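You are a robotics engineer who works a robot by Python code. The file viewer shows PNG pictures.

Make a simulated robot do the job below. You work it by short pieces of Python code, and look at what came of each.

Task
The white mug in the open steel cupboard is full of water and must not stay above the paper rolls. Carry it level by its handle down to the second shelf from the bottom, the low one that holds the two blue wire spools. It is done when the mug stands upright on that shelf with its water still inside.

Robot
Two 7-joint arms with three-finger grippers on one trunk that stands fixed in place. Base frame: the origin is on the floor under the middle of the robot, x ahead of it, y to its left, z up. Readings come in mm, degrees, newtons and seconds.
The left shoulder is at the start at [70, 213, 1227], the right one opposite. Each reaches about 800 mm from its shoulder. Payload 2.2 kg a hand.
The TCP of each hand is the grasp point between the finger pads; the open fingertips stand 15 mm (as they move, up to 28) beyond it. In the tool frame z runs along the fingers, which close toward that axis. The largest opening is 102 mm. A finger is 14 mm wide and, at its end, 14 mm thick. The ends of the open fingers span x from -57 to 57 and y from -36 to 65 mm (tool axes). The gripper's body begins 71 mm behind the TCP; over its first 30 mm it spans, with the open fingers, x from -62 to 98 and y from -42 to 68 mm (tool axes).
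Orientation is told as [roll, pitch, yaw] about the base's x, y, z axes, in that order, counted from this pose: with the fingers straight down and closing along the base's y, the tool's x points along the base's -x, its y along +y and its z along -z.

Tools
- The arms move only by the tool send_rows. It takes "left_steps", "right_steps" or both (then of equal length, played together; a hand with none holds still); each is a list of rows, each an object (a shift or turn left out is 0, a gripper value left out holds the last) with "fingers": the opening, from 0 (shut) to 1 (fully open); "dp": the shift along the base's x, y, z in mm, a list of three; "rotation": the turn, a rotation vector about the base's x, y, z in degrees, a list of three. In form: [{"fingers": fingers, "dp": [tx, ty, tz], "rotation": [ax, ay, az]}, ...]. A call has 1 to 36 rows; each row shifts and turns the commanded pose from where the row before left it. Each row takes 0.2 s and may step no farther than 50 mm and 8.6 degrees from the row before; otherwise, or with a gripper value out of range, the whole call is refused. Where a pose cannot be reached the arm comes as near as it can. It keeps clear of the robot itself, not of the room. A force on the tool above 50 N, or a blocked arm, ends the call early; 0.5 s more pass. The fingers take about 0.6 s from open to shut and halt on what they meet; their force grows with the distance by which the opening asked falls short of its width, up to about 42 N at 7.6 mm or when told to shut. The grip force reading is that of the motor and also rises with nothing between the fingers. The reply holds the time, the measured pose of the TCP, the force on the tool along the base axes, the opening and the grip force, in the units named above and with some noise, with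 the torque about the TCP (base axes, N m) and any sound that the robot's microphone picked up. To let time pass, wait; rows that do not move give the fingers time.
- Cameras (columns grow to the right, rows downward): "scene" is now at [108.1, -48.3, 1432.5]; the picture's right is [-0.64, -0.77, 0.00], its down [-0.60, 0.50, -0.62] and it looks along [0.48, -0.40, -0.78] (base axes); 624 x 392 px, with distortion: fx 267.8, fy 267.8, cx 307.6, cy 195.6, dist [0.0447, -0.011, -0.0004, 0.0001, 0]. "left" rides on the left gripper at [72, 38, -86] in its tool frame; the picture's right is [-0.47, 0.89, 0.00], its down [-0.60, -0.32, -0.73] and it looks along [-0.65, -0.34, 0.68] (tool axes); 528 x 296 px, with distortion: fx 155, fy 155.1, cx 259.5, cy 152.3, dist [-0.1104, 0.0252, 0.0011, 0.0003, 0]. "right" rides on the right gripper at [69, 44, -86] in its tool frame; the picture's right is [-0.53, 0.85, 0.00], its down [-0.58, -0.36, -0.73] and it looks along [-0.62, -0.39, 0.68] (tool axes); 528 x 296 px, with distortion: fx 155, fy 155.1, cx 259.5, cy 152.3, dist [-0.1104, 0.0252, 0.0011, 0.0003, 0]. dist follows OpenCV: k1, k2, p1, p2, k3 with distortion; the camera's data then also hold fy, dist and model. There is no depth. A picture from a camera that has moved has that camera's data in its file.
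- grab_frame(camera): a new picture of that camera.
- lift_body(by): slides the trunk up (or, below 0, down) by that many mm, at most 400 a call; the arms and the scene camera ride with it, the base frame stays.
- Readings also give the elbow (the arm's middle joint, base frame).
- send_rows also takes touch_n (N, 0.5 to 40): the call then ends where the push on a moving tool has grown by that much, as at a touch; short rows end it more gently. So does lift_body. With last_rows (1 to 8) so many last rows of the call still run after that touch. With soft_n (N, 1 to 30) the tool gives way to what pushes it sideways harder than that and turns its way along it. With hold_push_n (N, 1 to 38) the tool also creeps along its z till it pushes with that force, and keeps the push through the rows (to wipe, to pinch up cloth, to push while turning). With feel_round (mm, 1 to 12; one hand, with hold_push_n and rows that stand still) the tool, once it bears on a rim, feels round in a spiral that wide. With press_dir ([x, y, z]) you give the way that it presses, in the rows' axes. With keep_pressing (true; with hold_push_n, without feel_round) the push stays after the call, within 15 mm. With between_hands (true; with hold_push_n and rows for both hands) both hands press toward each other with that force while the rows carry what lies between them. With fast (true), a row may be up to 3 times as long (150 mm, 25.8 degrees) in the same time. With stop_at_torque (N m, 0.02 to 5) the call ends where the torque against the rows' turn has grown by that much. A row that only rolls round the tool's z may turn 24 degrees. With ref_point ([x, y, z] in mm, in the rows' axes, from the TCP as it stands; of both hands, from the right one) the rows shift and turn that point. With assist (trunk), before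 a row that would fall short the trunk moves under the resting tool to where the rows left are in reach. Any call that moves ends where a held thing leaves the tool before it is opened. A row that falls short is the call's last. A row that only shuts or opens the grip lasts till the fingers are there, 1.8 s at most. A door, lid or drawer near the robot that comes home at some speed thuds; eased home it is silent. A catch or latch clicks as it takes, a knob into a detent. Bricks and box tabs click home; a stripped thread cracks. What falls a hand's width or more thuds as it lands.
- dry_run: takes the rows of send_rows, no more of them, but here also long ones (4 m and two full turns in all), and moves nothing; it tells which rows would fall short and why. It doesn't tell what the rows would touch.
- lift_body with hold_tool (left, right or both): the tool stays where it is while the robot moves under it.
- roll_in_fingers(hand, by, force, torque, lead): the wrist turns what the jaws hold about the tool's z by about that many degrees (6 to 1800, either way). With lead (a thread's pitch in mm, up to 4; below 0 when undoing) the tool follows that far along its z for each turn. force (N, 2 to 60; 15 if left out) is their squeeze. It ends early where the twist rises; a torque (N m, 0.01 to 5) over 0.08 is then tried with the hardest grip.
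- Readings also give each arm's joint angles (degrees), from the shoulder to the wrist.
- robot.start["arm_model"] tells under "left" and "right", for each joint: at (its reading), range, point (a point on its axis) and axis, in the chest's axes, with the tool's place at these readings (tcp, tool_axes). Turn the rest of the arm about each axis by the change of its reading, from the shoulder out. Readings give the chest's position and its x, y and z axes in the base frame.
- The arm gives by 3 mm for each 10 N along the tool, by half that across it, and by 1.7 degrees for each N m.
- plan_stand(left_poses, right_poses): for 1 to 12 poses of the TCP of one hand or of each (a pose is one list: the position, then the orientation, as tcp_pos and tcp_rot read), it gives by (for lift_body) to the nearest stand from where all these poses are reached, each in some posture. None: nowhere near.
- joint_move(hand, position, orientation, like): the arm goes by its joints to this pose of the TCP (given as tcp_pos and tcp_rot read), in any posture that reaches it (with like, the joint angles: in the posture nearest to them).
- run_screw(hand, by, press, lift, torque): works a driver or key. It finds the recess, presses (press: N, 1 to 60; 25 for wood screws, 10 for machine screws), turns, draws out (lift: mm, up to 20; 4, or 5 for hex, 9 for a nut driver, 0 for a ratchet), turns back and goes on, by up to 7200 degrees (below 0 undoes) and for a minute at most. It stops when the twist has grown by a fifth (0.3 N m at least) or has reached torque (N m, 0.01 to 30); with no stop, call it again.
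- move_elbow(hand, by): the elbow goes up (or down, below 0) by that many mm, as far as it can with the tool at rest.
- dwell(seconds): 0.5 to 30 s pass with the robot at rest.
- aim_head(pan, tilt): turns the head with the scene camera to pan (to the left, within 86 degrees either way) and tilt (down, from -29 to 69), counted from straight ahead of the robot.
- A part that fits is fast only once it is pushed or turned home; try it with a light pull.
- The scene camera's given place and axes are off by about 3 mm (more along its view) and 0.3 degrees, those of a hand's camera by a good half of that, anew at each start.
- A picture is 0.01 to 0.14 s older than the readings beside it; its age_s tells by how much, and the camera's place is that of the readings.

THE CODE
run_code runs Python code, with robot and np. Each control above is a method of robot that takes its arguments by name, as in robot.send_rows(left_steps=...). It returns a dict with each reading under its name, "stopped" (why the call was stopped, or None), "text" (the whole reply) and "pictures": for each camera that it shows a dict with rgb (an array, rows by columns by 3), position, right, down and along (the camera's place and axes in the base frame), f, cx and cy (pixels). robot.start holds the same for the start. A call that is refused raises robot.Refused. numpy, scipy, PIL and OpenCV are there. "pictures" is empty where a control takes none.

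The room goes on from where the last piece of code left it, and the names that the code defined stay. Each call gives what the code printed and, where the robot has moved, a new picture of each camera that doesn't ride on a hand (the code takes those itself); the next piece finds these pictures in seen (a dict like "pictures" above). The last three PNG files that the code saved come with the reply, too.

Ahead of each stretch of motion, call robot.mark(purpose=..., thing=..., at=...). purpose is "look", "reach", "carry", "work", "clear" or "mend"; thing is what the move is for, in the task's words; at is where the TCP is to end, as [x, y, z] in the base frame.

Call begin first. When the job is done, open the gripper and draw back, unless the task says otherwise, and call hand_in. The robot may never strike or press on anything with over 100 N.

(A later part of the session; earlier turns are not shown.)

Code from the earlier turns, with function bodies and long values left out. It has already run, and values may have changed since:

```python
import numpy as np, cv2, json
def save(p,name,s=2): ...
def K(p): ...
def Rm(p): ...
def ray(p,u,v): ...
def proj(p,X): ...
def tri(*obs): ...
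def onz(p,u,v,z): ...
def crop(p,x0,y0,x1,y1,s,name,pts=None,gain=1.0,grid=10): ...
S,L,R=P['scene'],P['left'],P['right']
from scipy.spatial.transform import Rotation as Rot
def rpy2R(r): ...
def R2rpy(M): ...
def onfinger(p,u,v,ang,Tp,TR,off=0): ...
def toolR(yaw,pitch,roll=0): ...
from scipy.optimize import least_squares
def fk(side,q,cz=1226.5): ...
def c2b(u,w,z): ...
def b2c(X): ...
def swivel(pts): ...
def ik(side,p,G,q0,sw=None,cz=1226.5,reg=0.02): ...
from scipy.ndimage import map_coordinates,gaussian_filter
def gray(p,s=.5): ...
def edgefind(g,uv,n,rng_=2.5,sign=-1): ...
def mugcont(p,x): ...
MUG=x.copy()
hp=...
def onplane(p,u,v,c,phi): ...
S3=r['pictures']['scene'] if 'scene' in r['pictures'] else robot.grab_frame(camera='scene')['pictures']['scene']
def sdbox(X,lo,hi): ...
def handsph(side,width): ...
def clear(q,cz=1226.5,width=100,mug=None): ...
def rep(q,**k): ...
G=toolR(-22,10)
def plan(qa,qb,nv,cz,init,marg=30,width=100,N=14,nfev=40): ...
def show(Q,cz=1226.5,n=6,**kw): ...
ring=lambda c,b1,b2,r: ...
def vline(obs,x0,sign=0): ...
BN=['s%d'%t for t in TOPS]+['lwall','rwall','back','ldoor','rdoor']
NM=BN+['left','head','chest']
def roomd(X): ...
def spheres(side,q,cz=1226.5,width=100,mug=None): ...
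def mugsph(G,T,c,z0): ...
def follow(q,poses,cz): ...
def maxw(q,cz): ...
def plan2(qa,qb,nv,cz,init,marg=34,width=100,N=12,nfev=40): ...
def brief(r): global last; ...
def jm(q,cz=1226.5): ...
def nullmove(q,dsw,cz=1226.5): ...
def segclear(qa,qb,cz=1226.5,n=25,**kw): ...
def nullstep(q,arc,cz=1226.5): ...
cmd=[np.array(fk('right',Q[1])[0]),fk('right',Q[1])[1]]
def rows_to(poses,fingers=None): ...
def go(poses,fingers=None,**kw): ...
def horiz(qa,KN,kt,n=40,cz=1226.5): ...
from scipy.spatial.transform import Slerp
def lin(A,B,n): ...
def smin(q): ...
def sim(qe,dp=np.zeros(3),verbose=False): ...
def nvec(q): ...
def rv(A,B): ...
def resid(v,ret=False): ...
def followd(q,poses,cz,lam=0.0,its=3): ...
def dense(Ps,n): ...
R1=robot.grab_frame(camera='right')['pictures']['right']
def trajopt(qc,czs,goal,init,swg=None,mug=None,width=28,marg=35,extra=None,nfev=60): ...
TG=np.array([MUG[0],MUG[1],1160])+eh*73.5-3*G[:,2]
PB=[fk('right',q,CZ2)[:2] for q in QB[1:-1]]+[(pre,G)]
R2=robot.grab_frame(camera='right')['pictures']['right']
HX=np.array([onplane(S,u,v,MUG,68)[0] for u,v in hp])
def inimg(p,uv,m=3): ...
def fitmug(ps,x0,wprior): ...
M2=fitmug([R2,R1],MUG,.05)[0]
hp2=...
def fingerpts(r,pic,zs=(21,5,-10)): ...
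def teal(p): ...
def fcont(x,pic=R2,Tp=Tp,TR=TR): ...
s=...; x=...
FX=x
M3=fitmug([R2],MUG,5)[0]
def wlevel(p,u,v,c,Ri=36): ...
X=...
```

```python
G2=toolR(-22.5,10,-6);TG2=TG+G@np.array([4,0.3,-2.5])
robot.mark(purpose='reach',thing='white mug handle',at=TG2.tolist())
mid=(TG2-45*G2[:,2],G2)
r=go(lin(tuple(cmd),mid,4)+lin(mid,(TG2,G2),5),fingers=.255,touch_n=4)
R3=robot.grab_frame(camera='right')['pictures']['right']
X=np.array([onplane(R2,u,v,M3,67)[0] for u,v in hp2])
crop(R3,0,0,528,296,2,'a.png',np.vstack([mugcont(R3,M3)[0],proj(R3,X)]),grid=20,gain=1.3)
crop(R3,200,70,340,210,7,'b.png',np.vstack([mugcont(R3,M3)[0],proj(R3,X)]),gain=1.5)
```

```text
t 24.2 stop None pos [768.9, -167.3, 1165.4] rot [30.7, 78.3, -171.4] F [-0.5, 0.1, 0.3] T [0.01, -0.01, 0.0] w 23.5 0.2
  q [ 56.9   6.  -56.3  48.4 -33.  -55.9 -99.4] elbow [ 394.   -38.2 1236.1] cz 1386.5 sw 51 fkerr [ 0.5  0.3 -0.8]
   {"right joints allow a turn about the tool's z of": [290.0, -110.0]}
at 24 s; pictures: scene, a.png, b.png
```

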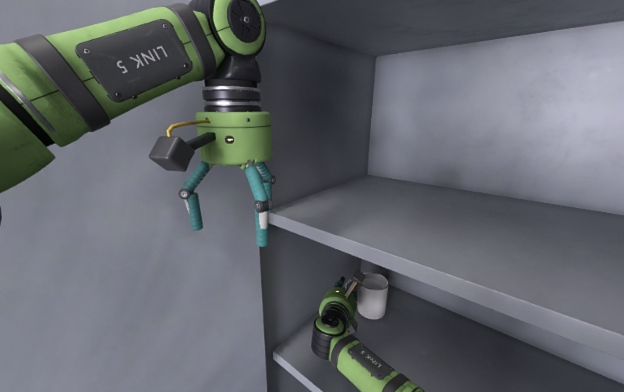

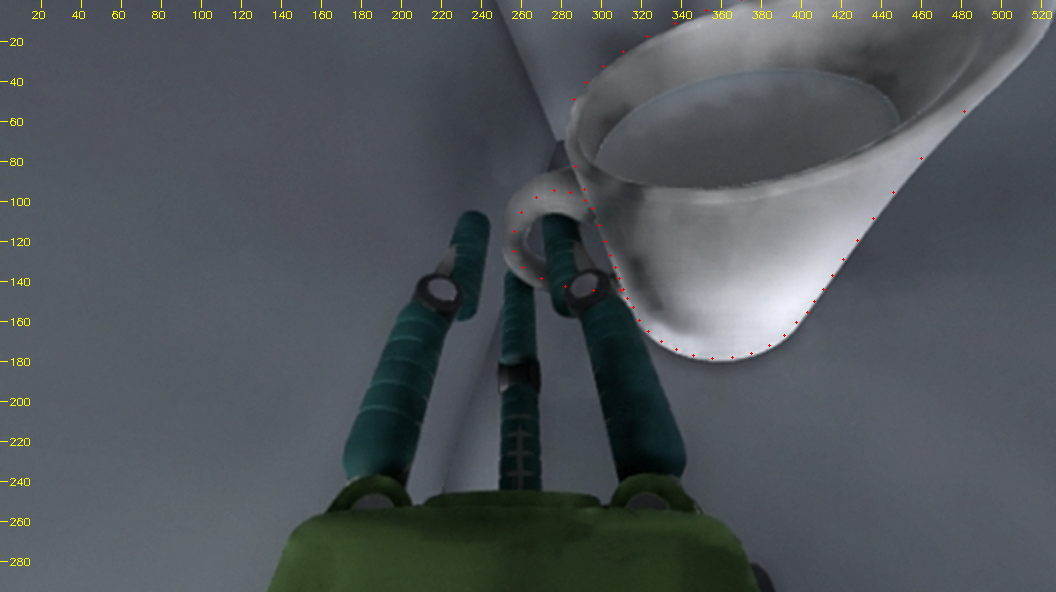

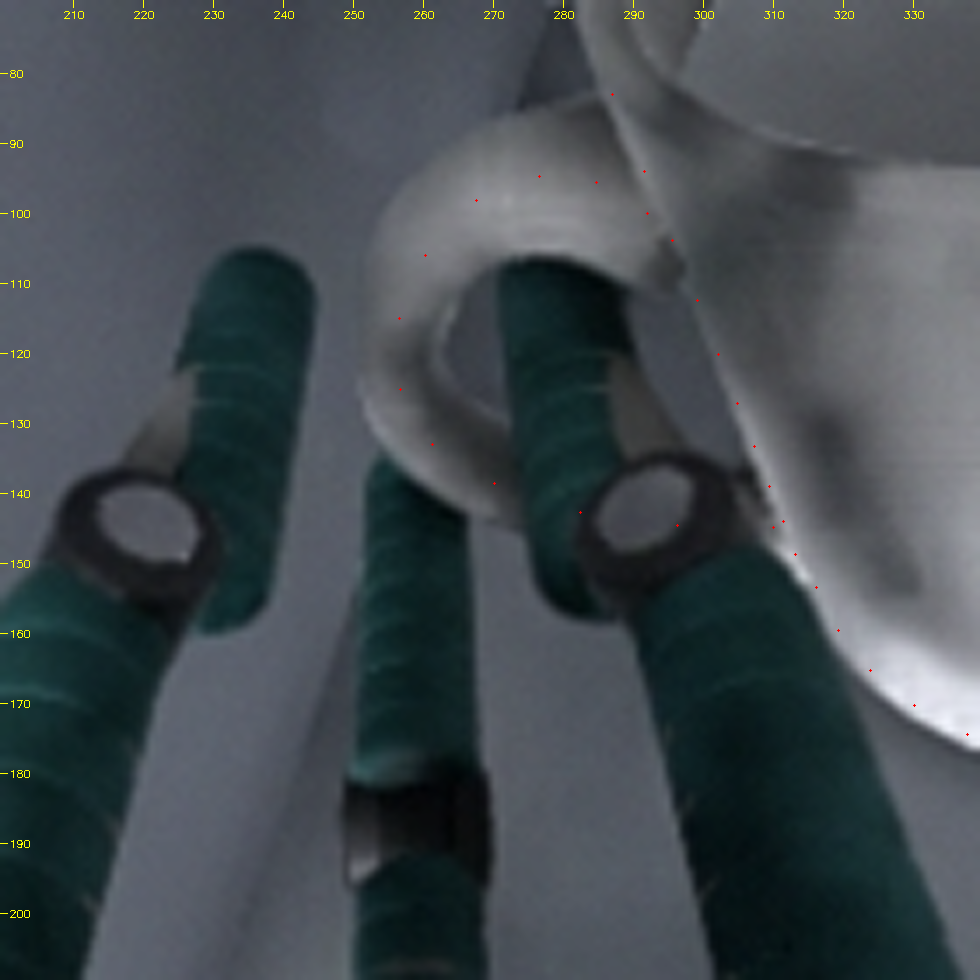

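```python
robot.mark(purpose='reach',thing='white mug handle',at=TG2.tolist())
r=robot.send_rows(right_steps=[dict(fingers=.19),dict(fingers=.13),dict(fingers=0),dict(fingers=0),dict(fingers=0)]);brief(r)
R4=robot.grab_frame(camera='right')['pictures']['right']
crop(R4,0,0,528,296,2,'a.png',np.vstack([mugcont(R4,M3)[0],proj(R4,X)]),grid=20,gain=1.3)
crop(R4,200,70,340,210,7,'b.png',np.vstack([mugcont(R4,M3)[0],proj(R4,X)]),gain=1.5)
```

```text
t 26.4 stop None pos [770.6, -166.8, 1163.6] rot [27.5, 78.3, -174.4] F [-1.1, 0.8, -0.3] T [0.25, -0.09, -0.08] w 12.1 35.7
  q [ 56.8   6.1 -56.1  48.6 -32.7 -55.9 -99.2] elbow [ 395.   -34.8 1235.9] cz 1387.4 sw 51 fkerr [-1.5 -0.8  1.1]
   {"right joints allow a turn about the tool's z of": [290.0, -110.0]}
at 26 s; pictures: scene, a.png, b.png
```

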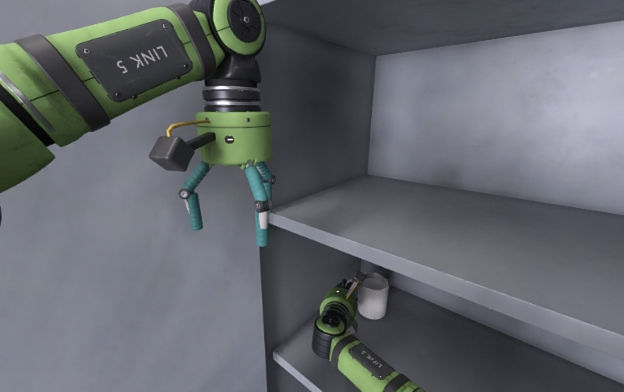

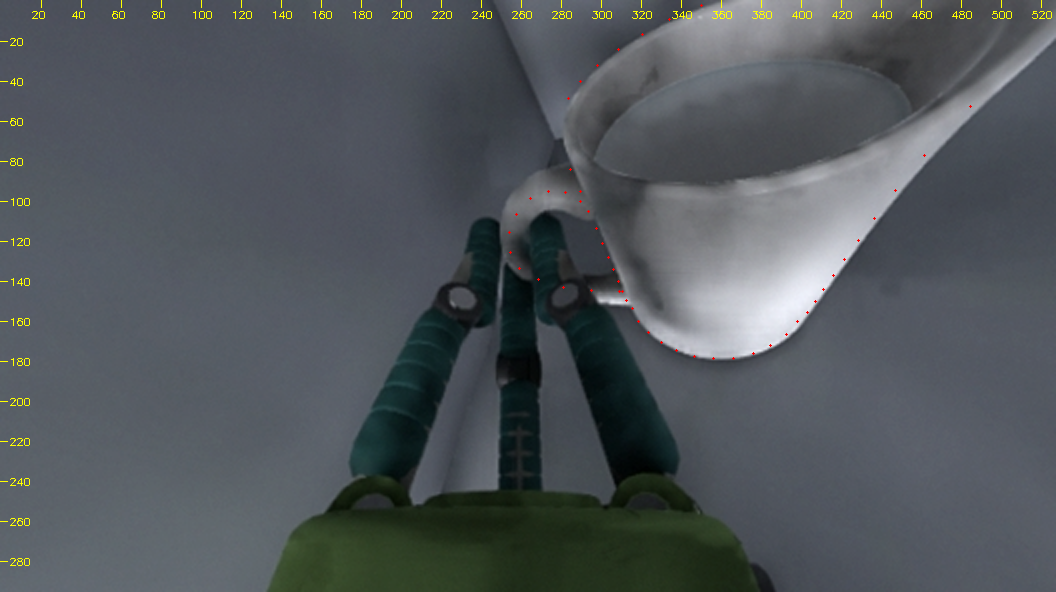

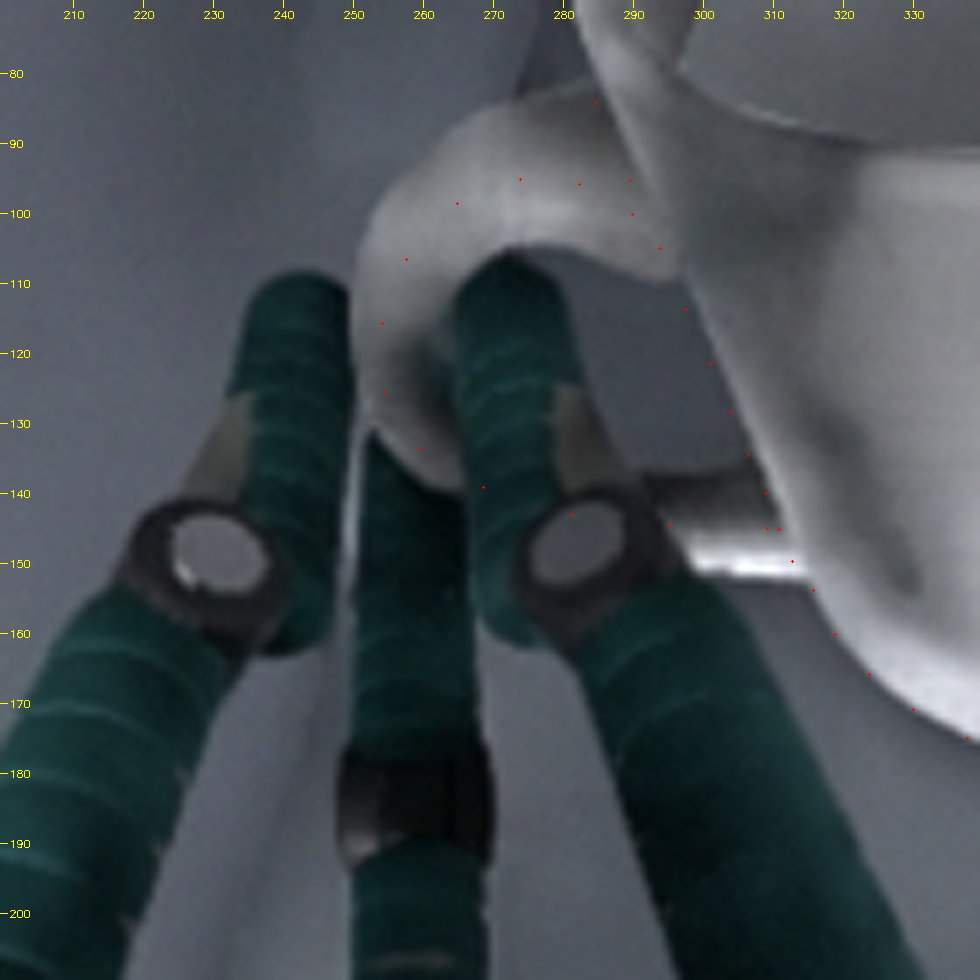

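```python
def mugframe(y):
    return np.array(y[:3]),Rot.from_rotvec([y[3],y[4],0],degrees=True).as_matrix()
def localcam(p,y):
    c,M=mugframe(y);q=dict(p);q['position']=M.T@(p['position']-c)
    for k in('right','down','along'):q[k]=M.T@p[k]
    return q
def cont2(p,y,dim):
    q=localcam(p,y);Rt,Rb,H=dim;v=q['position'];a0=np.arctan2(v[1],v[0]);D=np.linalg.norm(v[:2]);da=np.arccos((Rb+(Rt-Rb)*v[2]/H)/D)
    f=lambda a,r,z:np.stack([r*np.cos(a)+0*z,r*np.sin(a)+0*z,z+0*a],-1)
    segs=[f(a0+np.linspace(da+.15,2*np.pi-da-.15,44),Rt-.8,np.full(44,H-.4)),f(a0+np.linspace(-da*.8,da*.8,16),Rb-1,np.full(16,1.))]
    t=np.linspace(.15,.92,16)
    for s in(1,-1):segs.append(f(np.full(16,a0+s*da),Rb+(Rt-Rb)*t,H*t))
    cc=proj(q,[0,0,H/2])[0];UV=[];N=[]
    for s in segs:
        uv=proj(q,s);t_=np.gradient(uv,axis=0);n=np.stack([t_[:,1],-t_[:,0]],1);n/=np.linalg.norm(n,axis=1)[:,None];n*=np.sign(((uv-cc)*n).sum(1))[:,None];UV.append(uv);N.append(n)
    return np.vstack(UV),np.vstack(N)
def fitpose(p,y0,dim,rng0=7):
    y=np.array(y0,float);g=gray(p,.7)
    for it in range(8):
        uv,n=cont2(p,y,dim);e=edgefind(g,uv,n,rng0 if it<4 else 2.5);w=(e[:,2]>3)&inimg(p,uv,4)
        s=least_squares(lambda y:((cont2(p,y,dim)[0]-e[:,:2])*n).sum(1)*w,y,loss='soft_l1',f_scale=.4);y=s.x
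    return y,round(float(np.std(s.fun)),2),int(w.sum())
z=np.array([746.5,-237.5,1111,39.6,37.7,94])
for it in range(6):
    E=[]
    for p in(R2,R3):
        uv,n=cont2(p,[*z[:3],0,0],z[3:]);e=edgefind(gray(p,.7),uv,n,5 if it<3 else 2);E.append((p,e,n,(e[:,2]>3)&inimg(p,uv,4)))
    s=least_squares(lambda z:np.concatenate([((cont2(p,[*z[:3],0,0],z[3:])[0]-e[:,:2])*n).sum(1)*w for p,e,n,w in E]),z,loss='soft_l1',f_scale=.4);z=s.x
print(z,np.std(s.fun));DIM=z[3:]
y3=fitpose(R3,[*z[:3],0,0],DIM);print('R3',y3)
y4=fitpose(R4,y3[0],DIM);print('R4',y4)
PLACE=c2b(150,115,412+57)
robot.mark(purpose='carry',thing='white mug',at=PLACE.tolist())
r=go([(TG2+[0,0,h],G2) for h in(2,5,9,14,18,20)])
R5=robot.grab_frame(camera='right')['pictures']['right']
y5=fitpose(R5,y4[0]+[0,0,16,0,0],DIM,10);print('R5',y5)
crop(R5,0,0,528,296,2,'a.png',cont2(R5,y5[0],DIM)[0],grid=20,gain=1.3)
```

```text
[ 745.6 -236.5 1113.5   39.4   37.9   92.3] 0.4042904991609973
R3 (array([ 745.9, -235.9, 1113.3,    0.5,   -0.2]), 0.4, 68)
R4 (array([ 745.9, -237.9, 1113.4,    0.2,   -0.2]), 0.2, 62)
t 28.6 stop None pos [769.8, -166.4, 1185.4] rot [30.4, 78.4, -171.7] F [0.4, 0.3, -5.0] T [0.41, -0.08, 0.0] w 11.5 36.8
  q [  57.5    7.2  -55.4   52.5  -30.7  -58.1 -103.1] elbow [ 393.9  -30.1 1239.5] cz 1387.4 sw 50 fkerr [-1.3 -0.3  0. ]
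   {"right joints allow a turn about the tool's z of": [300.0, -110.0]}
R5 (array([ 746.4, -237.3, 1135.2,   -0.3,   -0.2]), 0.26, 60)
at 29 s; pictures: scene, a.png
```

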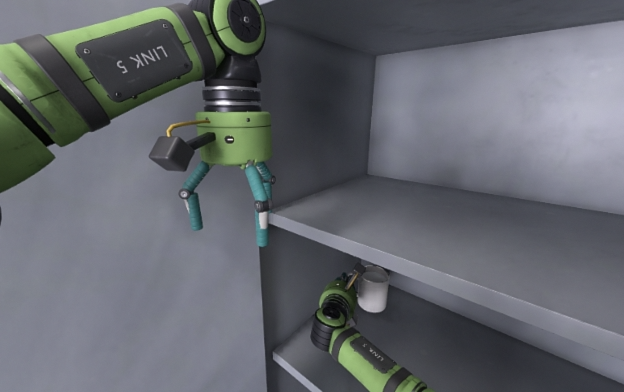

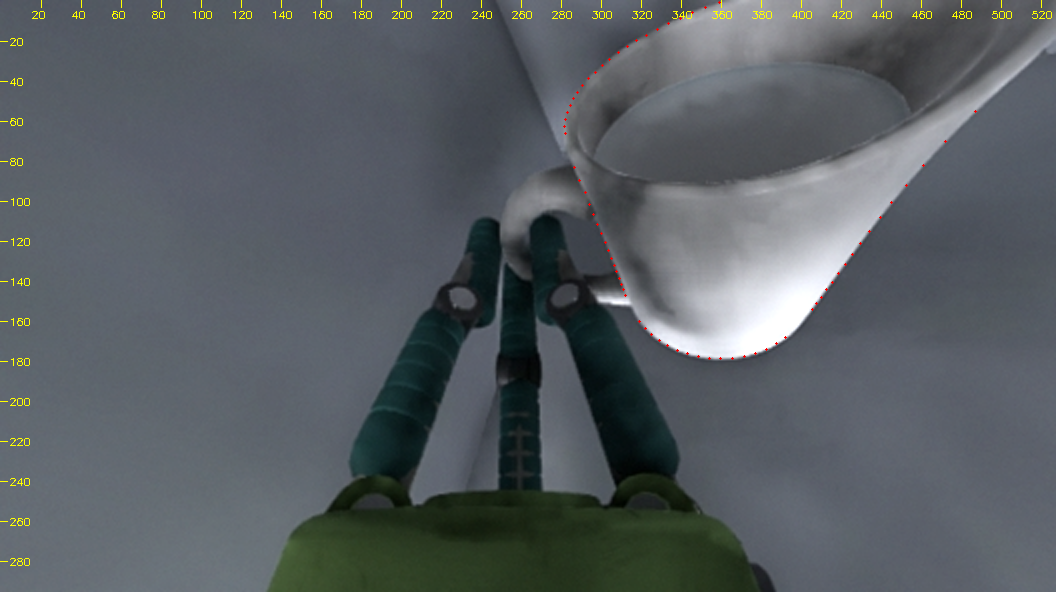

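```python
qc=np.array(last['right_joint angles']);CZ=1387
MS=mugsph(G2,TG2,[746,-238],1107)
def Gy(dy): return Rot.from_euler('z',dy,degrees=True).as_matrix()@G2
def ease(n):
    t=np.linspace(0,1,n+1)[1:];return .5-.5*np.cos(np.pi*t)
def bez(a,c,b,t): return (1-t)**2*a+2*t*(1-t)*c+t*t*b
def outpath(uo,wo,zo,dy,uc,yc,n=20):
    a=np.r_[b2c(cmd[0]),0];b=np.array([uo,wo,zo,dy]);c=np.array([uc,(a[1]+wo)/2,(a[2]+zo)/2+3,yc])
    return [(c2b(*v[:3]),Gy(v[3])) for v in (bez(a,c,b,t) for t in ease(n))]
def parts(q,cz):
    s=spheres('right',q,cz,12,MS);w=b2c(s[:,:3])[:,1]+s[:,3];return round(w[:29].max()),round(w[29:].max())
for uo in(130,170,210):
  for dy in(0,15,30,45):
    Ps=outpath(uo,-125,1190,dy,(45+uo)/2,dy/2);qs=follow(qc,Ps,CZ);D=np.array([clear(q,CZ,12,MS).min(0) for q in qs[2:]]).min(0)
    print(uo,dy,qs[-1],'el',fk('right',qs[-1],CZ)[2][3],'wr',fk('right',qs[-1],CZ)[2][5],parts(qs[-1],CZ),{NM[j]:round(D[j]) for j in range(len(D)) if D[j]<35})
```

```text
130 0 [  34.    -5.2  -76.9  102.9  -53.9 -113.9 -116. ] el [ 241.9 -158.5 1143.7] wr [ 261.4  107.9 1227.1] (-92, -47) {'s1107': 21, 'lwall': 27, 'chest': 2}
130 15 [  32.1    4.4  -77.1  115.3  -48.6 -102.  -118.9] el [ 236.4 -208.8 1133.8] wr [ 247.2   54.9 1227.1] (-61, -31) {'s1107': 21, 'lwall': 27, 'chest': 26}
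130 30 [  31.3   14.8  -75.6  124.8  -40.4  -87.6 -120.7] el [ 231.4 -264.  1135.6] wr [ 247.2    0.  1227.1] (-25, -18) {'s1107': 21, 'lwall': 27}
130 45 [  32.4   25.9  -73.   130.3  -29.6  -70.3 -121.5] el [ 229.  -320.8 1152.4] wr [ 261.4  -53.  1227.1] (14, -9) {'s1107': 12, 'lwall': 26}
170 0 [  31.2   -0.4  -79.   112.2  -57.3 -117.2 -118.8] el [ 230.9 -183.6 1132. ] wr [ 233.2   79.6 1227.1] (-82, -47) {'s1107': 21, 'lwall': 29, 'chest': 12}
170 15 [  28.9    9.2  -79.   123.7  -51.9 -104.7 -120.7] el [ 221.1 -234.  1125.2] wr [ 218.9   26.6 1227.1] (-53, -31) {'s1107': 21, 'lwall': 29, 'chest': 9}
170 30 [  27.7   20.1  -76.9  132.6  -43.5  -89.4 -121.5] el [ 212.1 -291.  1130.8] wr [ 218.9  -28.3 1227.1] (-19, -18) {'s1107': 15, 'lwall': 29, 'chest': 9}
170 45 [  28.4   31.9  -73.5  137.7  -32.6  -71.1 -121.3] el [ 206.  -349.8 1152.9] wr [ 233.2  -81.3 1227.1] (18, -9) {'s1107': 10, 'lwall': 29, 'chest': 23}
210 0 [  28.4    4.3  -81.3  120.7  -61.4 -120.1 -121.4] el [ 217.7 -207.9 1122.6] wr [ 204.9   51.4 1227.1] (-73, -47) {'s1107': 21, 'lwall': 32, 'chest': -5}
210 15 [  25.5   14.1  -81.   131.4  -56.  -106.6 -122.3] el [ 203.1 -259.4 1118.7] wr [ 190.7   -1.7 1227.1] (-47, -31) {'s1107': 19, 'lwall': 31, 'chest': -19}
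210 30 [  23.7   25.6  -78.4  139.7  -47.5  -90.3 -121.9] el [ 189.4 -318.7 1129.1] wr [ 190.7  -56.5 1227.1] (-15, -18) {'s1107': 11, 'lwall': 31, 'chest': -19}
210 45 [  23.7   38.5  -74.   144.3  -36.5  -70.9 -120.4] el [ 179.3 -379.7 1158.3] wr [ 204.9 -109.6 1227.1] (20, -9) {'s1107': 13, 'lwall': 31, 'chest': -5}
at 29 s; pictures: none, as the robot has not moved
```

```python
Ps=outpath(128,-130,1192,13,100,6,22);qs=follow(qc,Ps,CZ);D=np.array([clear(q,CZ,12,MS).min(0) for q in qs[2:]]).min(0)
print(qs[-1],parts(qs[-1],CZ),{NM[j]:round(D[j]) for j in range(len(D)) if D[j]<60})
d=robot.dry_run(right_steps=rows_to(Ps))['text'];print(d)
def mugnow(pic,r):
    Tp=np.array(r['right_tcp_pos']);TR=rpy2R(r['right_tcp_rot']);return fitpose(pic,[*(Tp+TR@MT),0,0],DIM,8)
MT=rpy2R(last['right_tcp_rot']).T@(y5[0][:3]-last['right_tcp_pos'])
if d=='every row is in reach':
    r=go(Ps)
    R6=robot.grab_frame(camera='right')['pictures']['right'];y6=mugnow(R6,r);print(y6)
    robot.mark(purpose='look',thing='second shelf from the bottom',at=r['right_tcp_pos'])
    robot.aim_head(pan=-20,tilt=54)
    S4=robot.grab_frame(camera='scene')['pictures']['scene']
    crop(R6,0,0,528,296,2,'a.png',cont2(R6,y6[0],DIM)[0],grid=20,gain=1.2)
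    crop(S4,0,0,624,392,2,'b.png',grid=20,gain=1.2)
```

```text
[  32.5    2.   -77.6  113.4  -49.7 -104.3 -118.8] (-68, -38) {'s1107': 21, 'lwall': 27, 'chest': 20}
every row is in reach
t 33.6 stop None pos [452.7, 32.5, 1191.8] rot [31.9, 78.3, -157.3] F [-0.2, 0.2, -5.5] T [0.37, -0.01, 0.0] w 11.5 36.2
  q [  25.8    0.3  -72.7  113.3  -55.2  -98.8 -123.3] elbow [ 458.4 -147.1 1119.5] cz 1388.7 sw 28 fkerr [-0.6 -0.3  0.9]
   {"right joints allow a turn about the tool's z of": [100.0, -60.0]}
(array([ 446.4,  -41.7, 1143.6,   -0.6,   -1. ]), 0.27, 60)
at 35 s; pictures: scene, a.png, b.png
```

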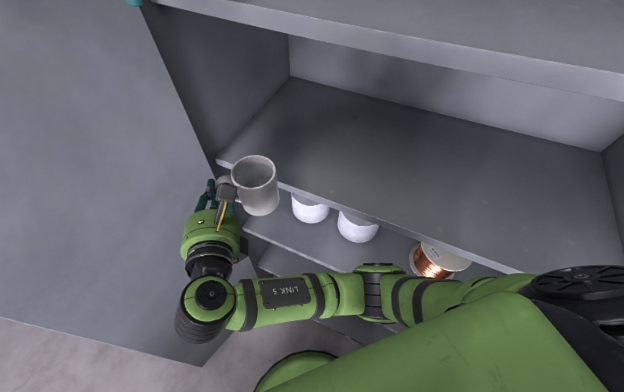

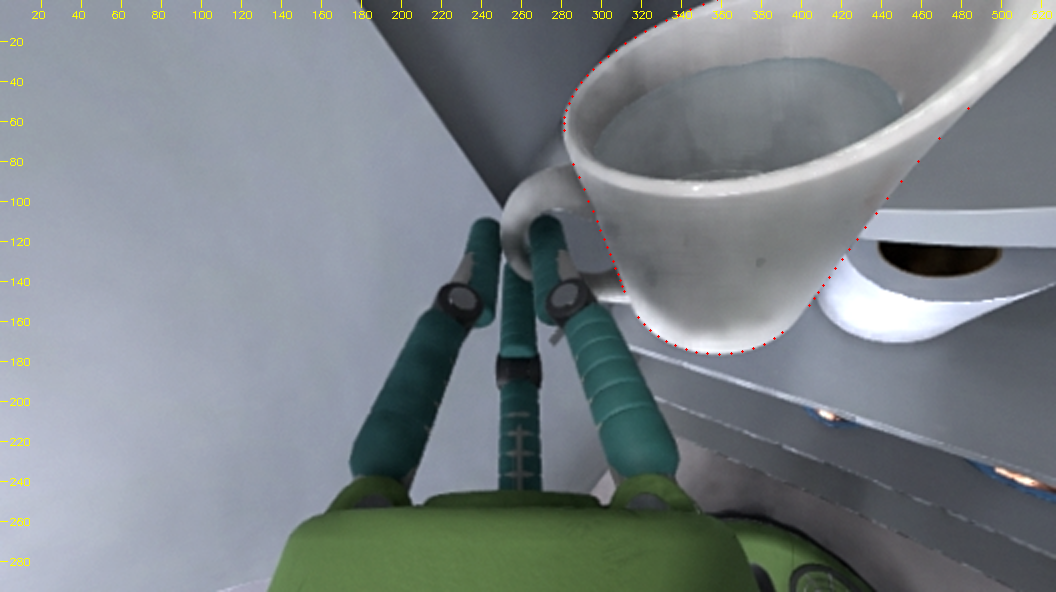

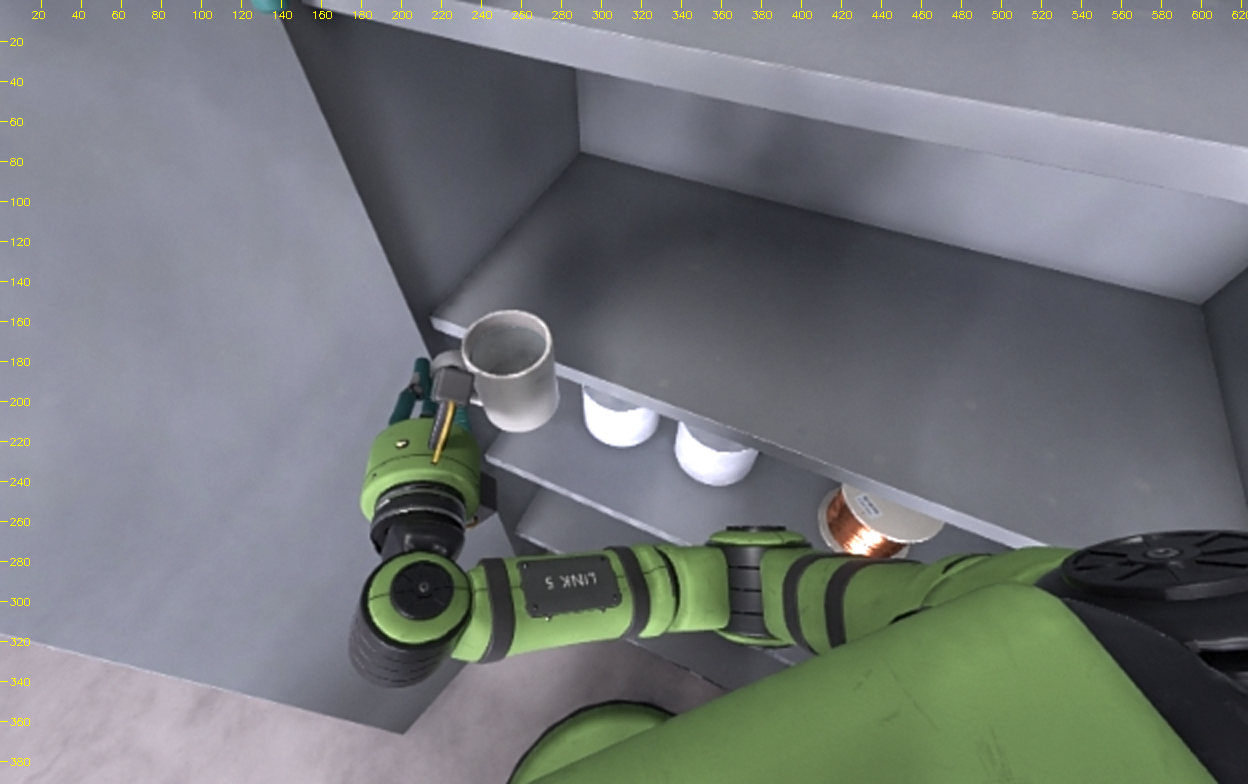

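```python
print('grille',tri((R1,82,213),(R6,409,290)),tri((R1,77,278),(R6,409,290)))
print('base outline on floor',[onz(R1,u,v,30) for u,v in[(100,200),(130,212),(141,245),(135,280)]],[onz(S4,u,v,30) for u,v in[(255,388),(280,360),(312,350),(337,356)]])
print('door corner',b2c(onz(S4,201,366,72)))
qc=np.array(last['right_joint angles']);ql=np.array(last['left_joint angles'])
m=[];ml=[]
for cz in np.arange(1388,680,-10):
    s=spheres('right',qc,cz,12,MS);m.append((roomd(s[:,:3])-s[:,3:]).min(0));s=spheres('left',ql,cz,100);ml.append((roomd(s[:,:3])-s[:,3:]).min(0))
print(dict(zip(BN,np.min(m,0).round())));print(dict(zip(BN,np.min(ml,0).round())))
print('shelf corners',tri((S,202,289.7),(S4,257.5,265)),b2c(onz(S4,257.5,265,412)),b2c(onz(S4,242,228,760)),b2c(onz(S4,214.5,158.5,1107)))
print(last['left_tcp_pos'],last['left_tcp_rot'])
```

```text
grille (array([264.3, -66.4, 843.8]), [5.74410776914921, 5.744107769149313]) (array([ 159.3, -134.7,  491.3]), [26.911675674533, 26.91167567453305])
base outline on floor [array([106.2, 298.5,  30. ]), array([245.3, 153.2,  30. ]), array([255.8, -73.9,  30. ]), array([ 186.2, -238.6,   30. ])] [array([225.9, 197.3,  30. ]), array([290.6,  57.1,  30. ]), array([ 275.8, -105.9,   30. ]), array([ 209.7, -213.7,   30. ])]
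door corner [ -97.3 -439.9   72. ]
{'s1801': np.float64(458.0), 's1454': np.float64(181.0), 's1107': np.float64(39.0), 's760': np.float64(39.0), 's412': np.float64(53.0), 's65': np.float64(336.0), 'lwall': np.float64(132.0), 'rwall': np.float64(286.0), 'back': np.float64(449.0), 'ldoor': np.float64(100.0), 'rdoor': np.float64(215.0)}
{'s1801': np.float64(89.0), 's1454': np.float64(53.0), 's1107': np.float64(53.0), 's760': np.float64(75.0), 's412': np.float64(388.0), 's65': np.float64(731.0), 'lwall': np.float64(79.0), 'rwall': np.float64(676.0), 'back': np.float64(463.0), 'ldoor': np.float64(51.0), 'rdoor': np.float64(530.0)}
shelf corners (array([626. ,  28.3, 433.5]), [0.6152067197708186, 0.6152067197708231]) [  1.4   0.2 412. ] [  0.6  -2.9 760. ] [   1.    -1.2 1107. ]
[474.7, 50.1, 1508.7] [0.0, 0.1, 0.0]
at 35 s; pictures: none, as the robot has not moved
```

```python
PLACE=c2b(120,110,412+57)
robot.mark(purpose='carry',thing='white mug',at=PLACE.tolist())
r=robot.lift_body(by=-390);brief(r)
R7=robot.grab_frame(camera='right')['pictures']['right'];y7=mugnow(R7,r);print(y7)
S5=robot.grab_frame(camera='scene')['pictures']['scene']
crop(R7,0,0,528,296,2,'a.png',cont2(R7,y7[0],DIM)[0],grid=20,gain=1.2)
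crop(S5,0,0,624,392,2,'b.png',proj(S5,[c2b(u,0,z) for u in range(0,850,25) for z in(760,412)]+[c2b(0,w,z) for w in range(0,410,25) for z in(760,412)]),grid=20,gain=1.2)
```

```text
t 40.4 stop None pos [453.1, 31.6, 801.6] rot [31.0, 78.3, -158.4] F [0.1, -0.3, -5.5] T [0.43, -0.01, -0.03] w 11.5 36.7
  q [  25.9    0.2  -72.6  113.4  -55.1  -98.8 -123.4] elbow [ 456.9 -150.7  729.6] cz 998.5 sw 28 fkerr [-0.7  1.   2.3]
(array([447.9, -41.9, 753.2,  -0.3,  -1.2]), 0.25, 67)
at 40 s; pictures: scene, a.png, b.png
```

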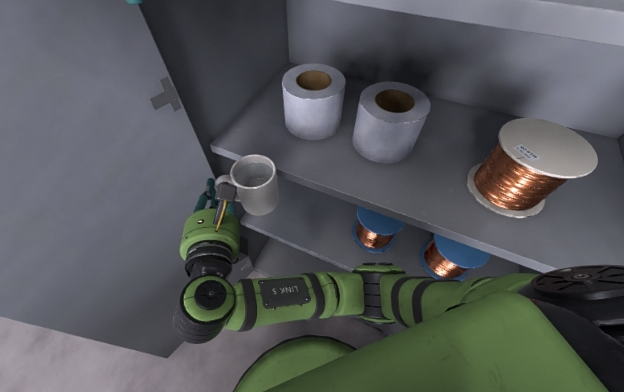

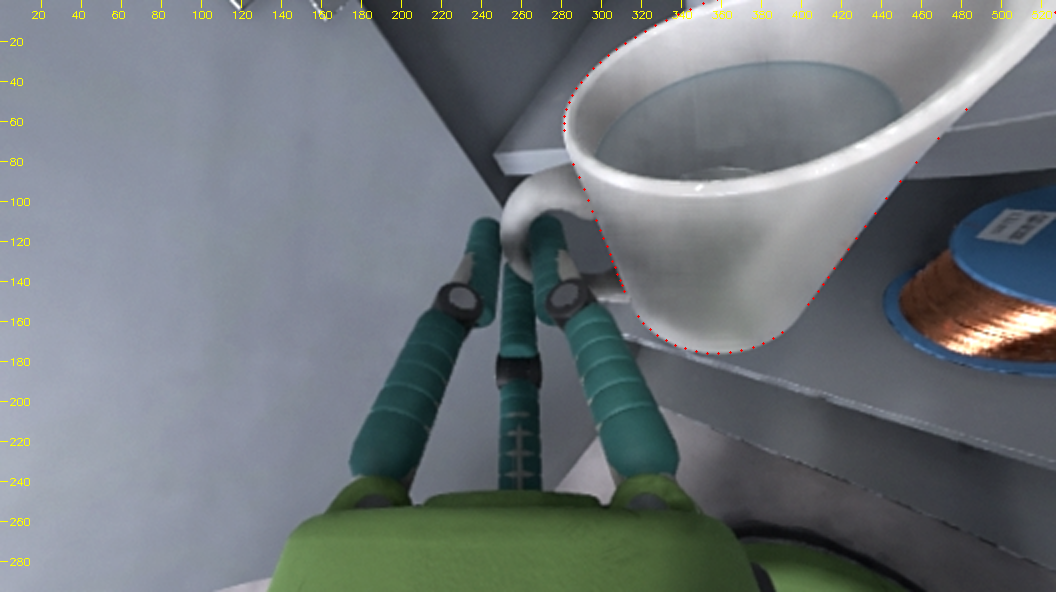

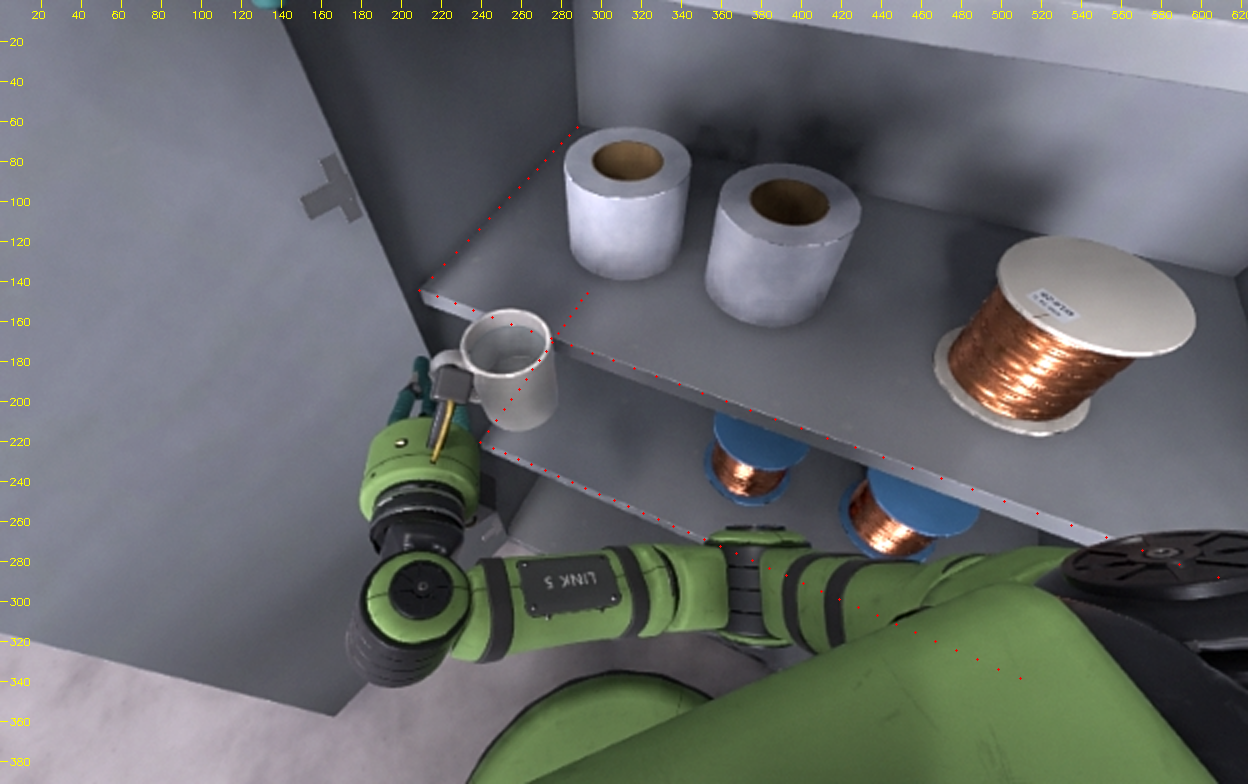

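```python
r=robot.lift_body(by=-300);brief(r)
R8=robot.grab_frame(camera='right')['pictures']['right'];y8=mugnow(R8,r);print(y8)
S6=robot.grab_frame(camera='scene')['pictures']['scene']
sh=[c2b(u,w,412) for u in range(0,850,25) for w in(0,410)]+[c2b(0,w,412) for w in range(0,410,25)]
crop(R8,0,0,528,296,2,'a.png',np.vstack([cont2(R8,y8[0],DIM)[0],proj(R8,sh[:30]+sh[-17:])]),grid=20,gain=1.2)
crop(S6,0,0,624,392,2,'b.png',proj(S6,sh),grid=20,gain=1.2)
```

```text
t 44.9 stop None pos [452.4, 32.5, 502.0] rot [30.9, 78.3, -158.4] F [0.2, 0.1, -5.8] T [0.41, -0.04, 0.01] w 11.5 36.3
  q [  25.7    0.2  -72.4  113.3  -55.2  -98.6 -123.5] elbow [ 456.2 -149.8  431.5] cz 696.9 sw 27 fkerr [ 0.5 -0.4 -0.4]
(array([449.4, -40.9, 453.1,  -0.3,  -1.3]), 0.21, 66)
at 45 s; pictures: scene, a.png, b.png
```

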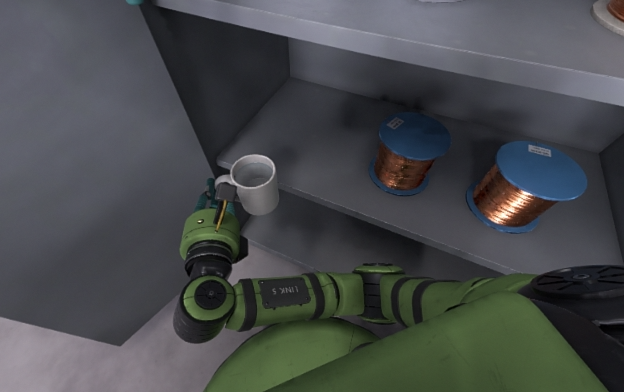

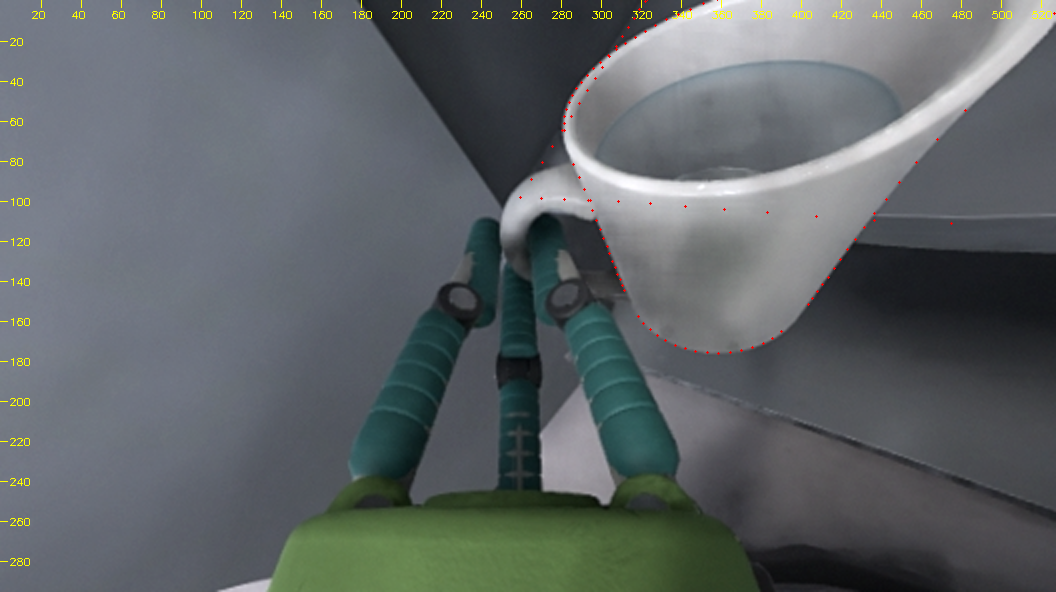

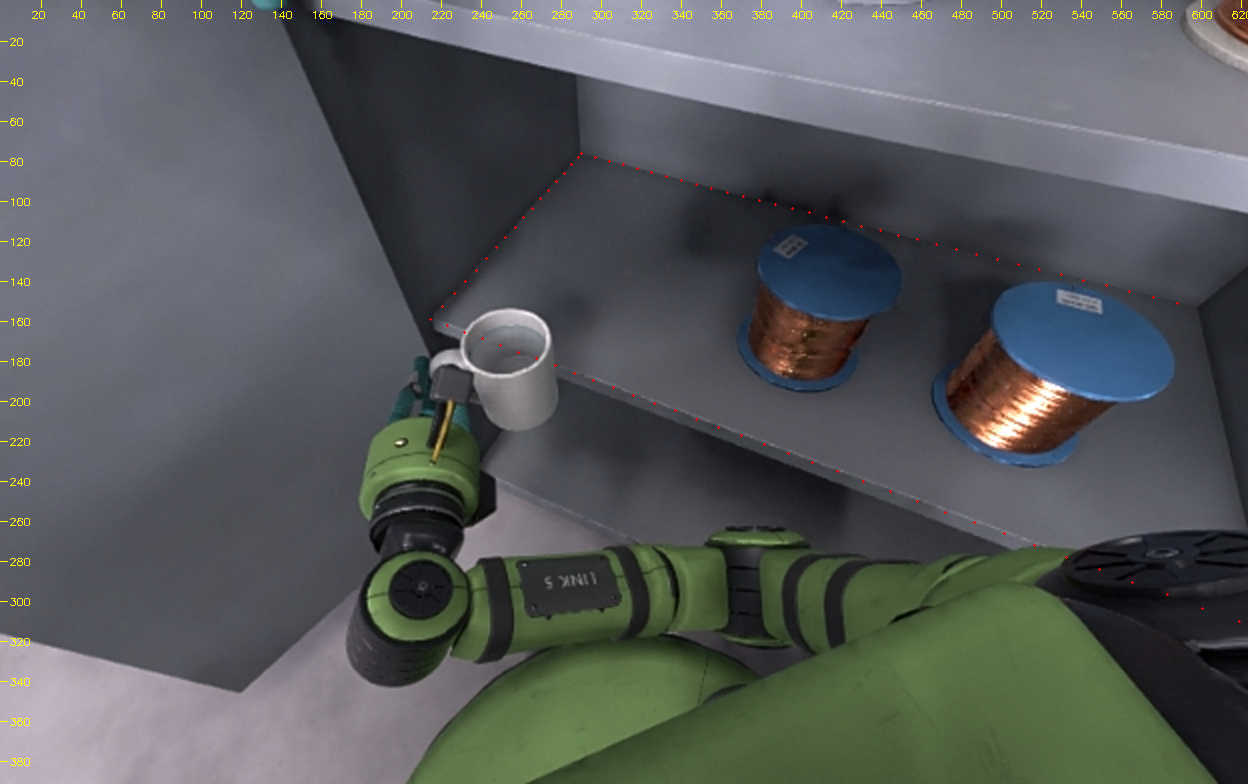

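```python
cmd[0]=cmd[0]-[0,0,690];print(cmd[0]);CZ=697
qc=np.array(last['right_joint angles'])
Gp=Rot.from_euler('z',-8,degrees=True).as_matrix()@Rot.from_rotvec([.6,1.1,0],degrees=True).as_matrix()@cmd[1]
a=b2c(cmd[0]);b=np.array([112,88,476.]);c=np.array([115,45,503.]);sl=Slerp([0,1],Rot.from_matrix([cmd[1],Gp]))
Ps=[(c2b(*bez(a,c,b,t)),sl(min(1,t)).as_matrix()) for t in ease(20)]
PLACE=c2b(112,88,468)
qs=follow(qc,Ps+[(PLACE,Gp)],CZ)
arm=[clear(q,CZ,12,MS)[:29].min(0) for q in qs];print(qs[-1],b2c(fk('right',qs[-1],CZ)[2][3]),dict(zip(NM,np.min(arm,0).round())))
d=robot.dry_run(right_steps=rows_to(Ps))['text'];print(d)
if d=='every row is in reach' and np.min(arm,0)[:11].min()>20:
    robot.mark(purpose='carry',thing='white mug',at=PLACE.tolist())
    r=go(Ps)
    R9=robot.grab_frame(camera='right')['pictures']['right'];y9=mugnow(R9,r);print(y9,b2c(y9[0][:3]))
    crop(R9,0,0,528,296,2,'a.png',cont2(R9,y9[0],DIM)[0],grid=20,gain=1.2)
```

```text
[453.6  32.4 502. ]
[  34.1   14.3  -53.4   96.4  -38.2  -77.2 -113.9] [482.1 -62.  459.9] {'s1801': np.float64(1113.0), 's1454': np.float64(771.0), 's1107': np.float64(438.0), 's760': np.float64(155.0), 's412': np.float64(30.0), 's65': np.float64(340.0), 'lwall': np.float64(169.0), 'rwall': np.float64(268.0), 'back': np.float64(418.0), 'ldoor': np.float64(151.0), 'rdoor': np.float64(207.0), 'left': np.float64(187.0), 'head': np.float64(246.0), 'chest': np.float64(9.0)}
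every row is in reach
t 49.1 stop None pos [617.7, -110.2, 475.3] rot [25.8, 77.4, -170.9] F [-0.1, 0.0, -5.9] T [0.38, -0.07, -0.01] w 11.5 36.1
  q [  34.3   14.4  -52.8   97.7  -37.7  -77.9 -115.2] elbow [480.8 -61.6 460.7] cz 696.9 sw 39 fkerr [ 0.6 -1.   0.7]
   {"right joints allow a turn about the tool's z of": [130.0, -130.0]}
(array([ 603.3, -181.2,  424.7,    0.3,   -0.2]), 0.21, 66) [173.2 126.9 424.7]
at 49 s; pictures: scene, a.png
```

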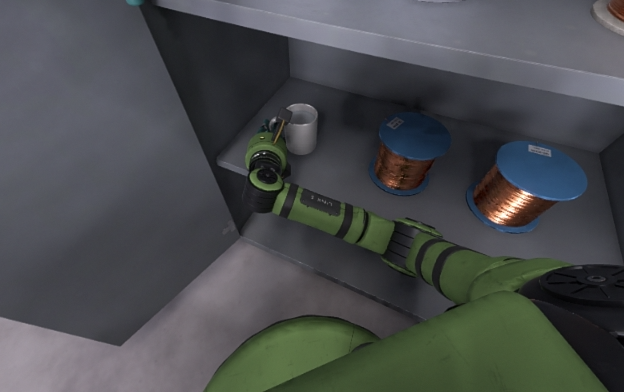

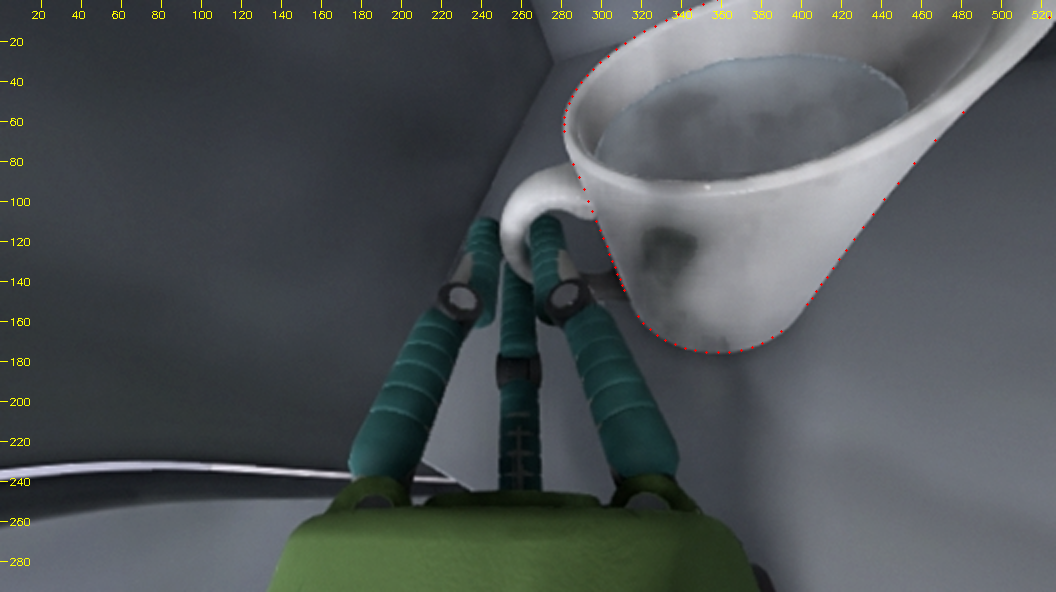

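```python
r=robot.send_rows(right_steps=[dict(dp=[0,0,-1.3])]*11,touch_n=3.5);brief(r)
R10=robot.grab_frame(camera='right')['pictures']['right'];y10=mugnow(R10,r);print(y10)
```

```text
t 51.9 stop stopped in row 8 (right hand): the force on the tool changed by as much as was asked; the commanded pose now lies on the row's line, as far along as the tool got pos [618.8, -110.7, 469.3] rot [26.7, 77.4, -170.2] F [0.5, 0.3, -2.8] T [0.33, -0.06, -0.02] w 11.5 36.2
  q [  34.    14.2  -53.2   96.6  -38.2  -77.3 -114.4] elbow [480.1 -60.  460.1] cz 696.9 sw 39 fkerr [-0.1  0.8 -0.6]
   {"right joints allow a turn about the tool's z of": [130.0, -130.0], 'stopped in row 8 (right hand)': "the force on the tool changed by as much as was asked; the commanded pose now lies on the row's line, as far along as the tool got"}
(array([ 602.9, -181.9,  418.5,   -0.3,   -0.2]), 0.21, 65)
at 52 s; pictures: scene
```

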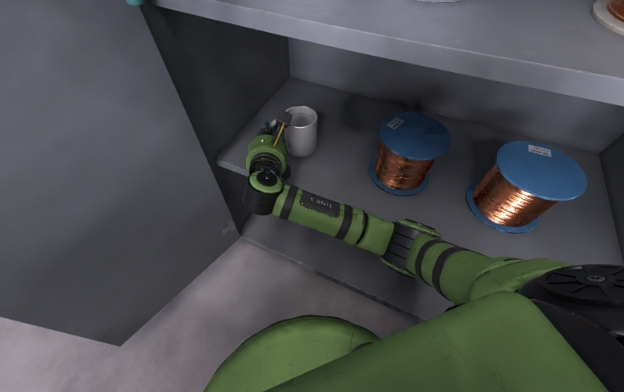

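```python
here=np.array(last['right_tcp_pos']);BACK=here-140*Gp[:,2]+[0,0,25]
robot.mark(purpose='clear',thing='white mug',at=BACK.tolist())
r=robot.send_rows(right_steps=[dict(dp=[0,0,-.7]),dict(fingers=.12),dict(fingers=.17),dict(fingers=.24)]);brief(r)
R11=robot.grab_frame(camera='right')['pictures']['right'];y11=mugnow(R11,r);print(y11)
crop(R11,0,0,528,296,2,'a.png',cont2(R11,y11[0],DIM)[0],grid=20,gain=1.3)
```

```text
t 53.9 stop None pos [618.0, -110.7, 467.8] rot [26.9, 77.6, -169.8] F [0.3, 0.4, -0.1] T [0.0, 0.0, -0.04] w 23.0 0.0
  q [  33.9   14.4  -53.2   96.5  -38.4  -77.1 -114.2] elbow [484.3 -63.  459.2] cz 696.9 sw 39 fkerr [ 1.  -0.9  0. ]
   {"right joints allow a turn about the tool's z of": [130.0, -130.0]}
(array([ 603.2, -184.2,  420.1,    0.2,   -0.2]), 0.28, 66)
at 54 s; pictures: scene, a.png
```

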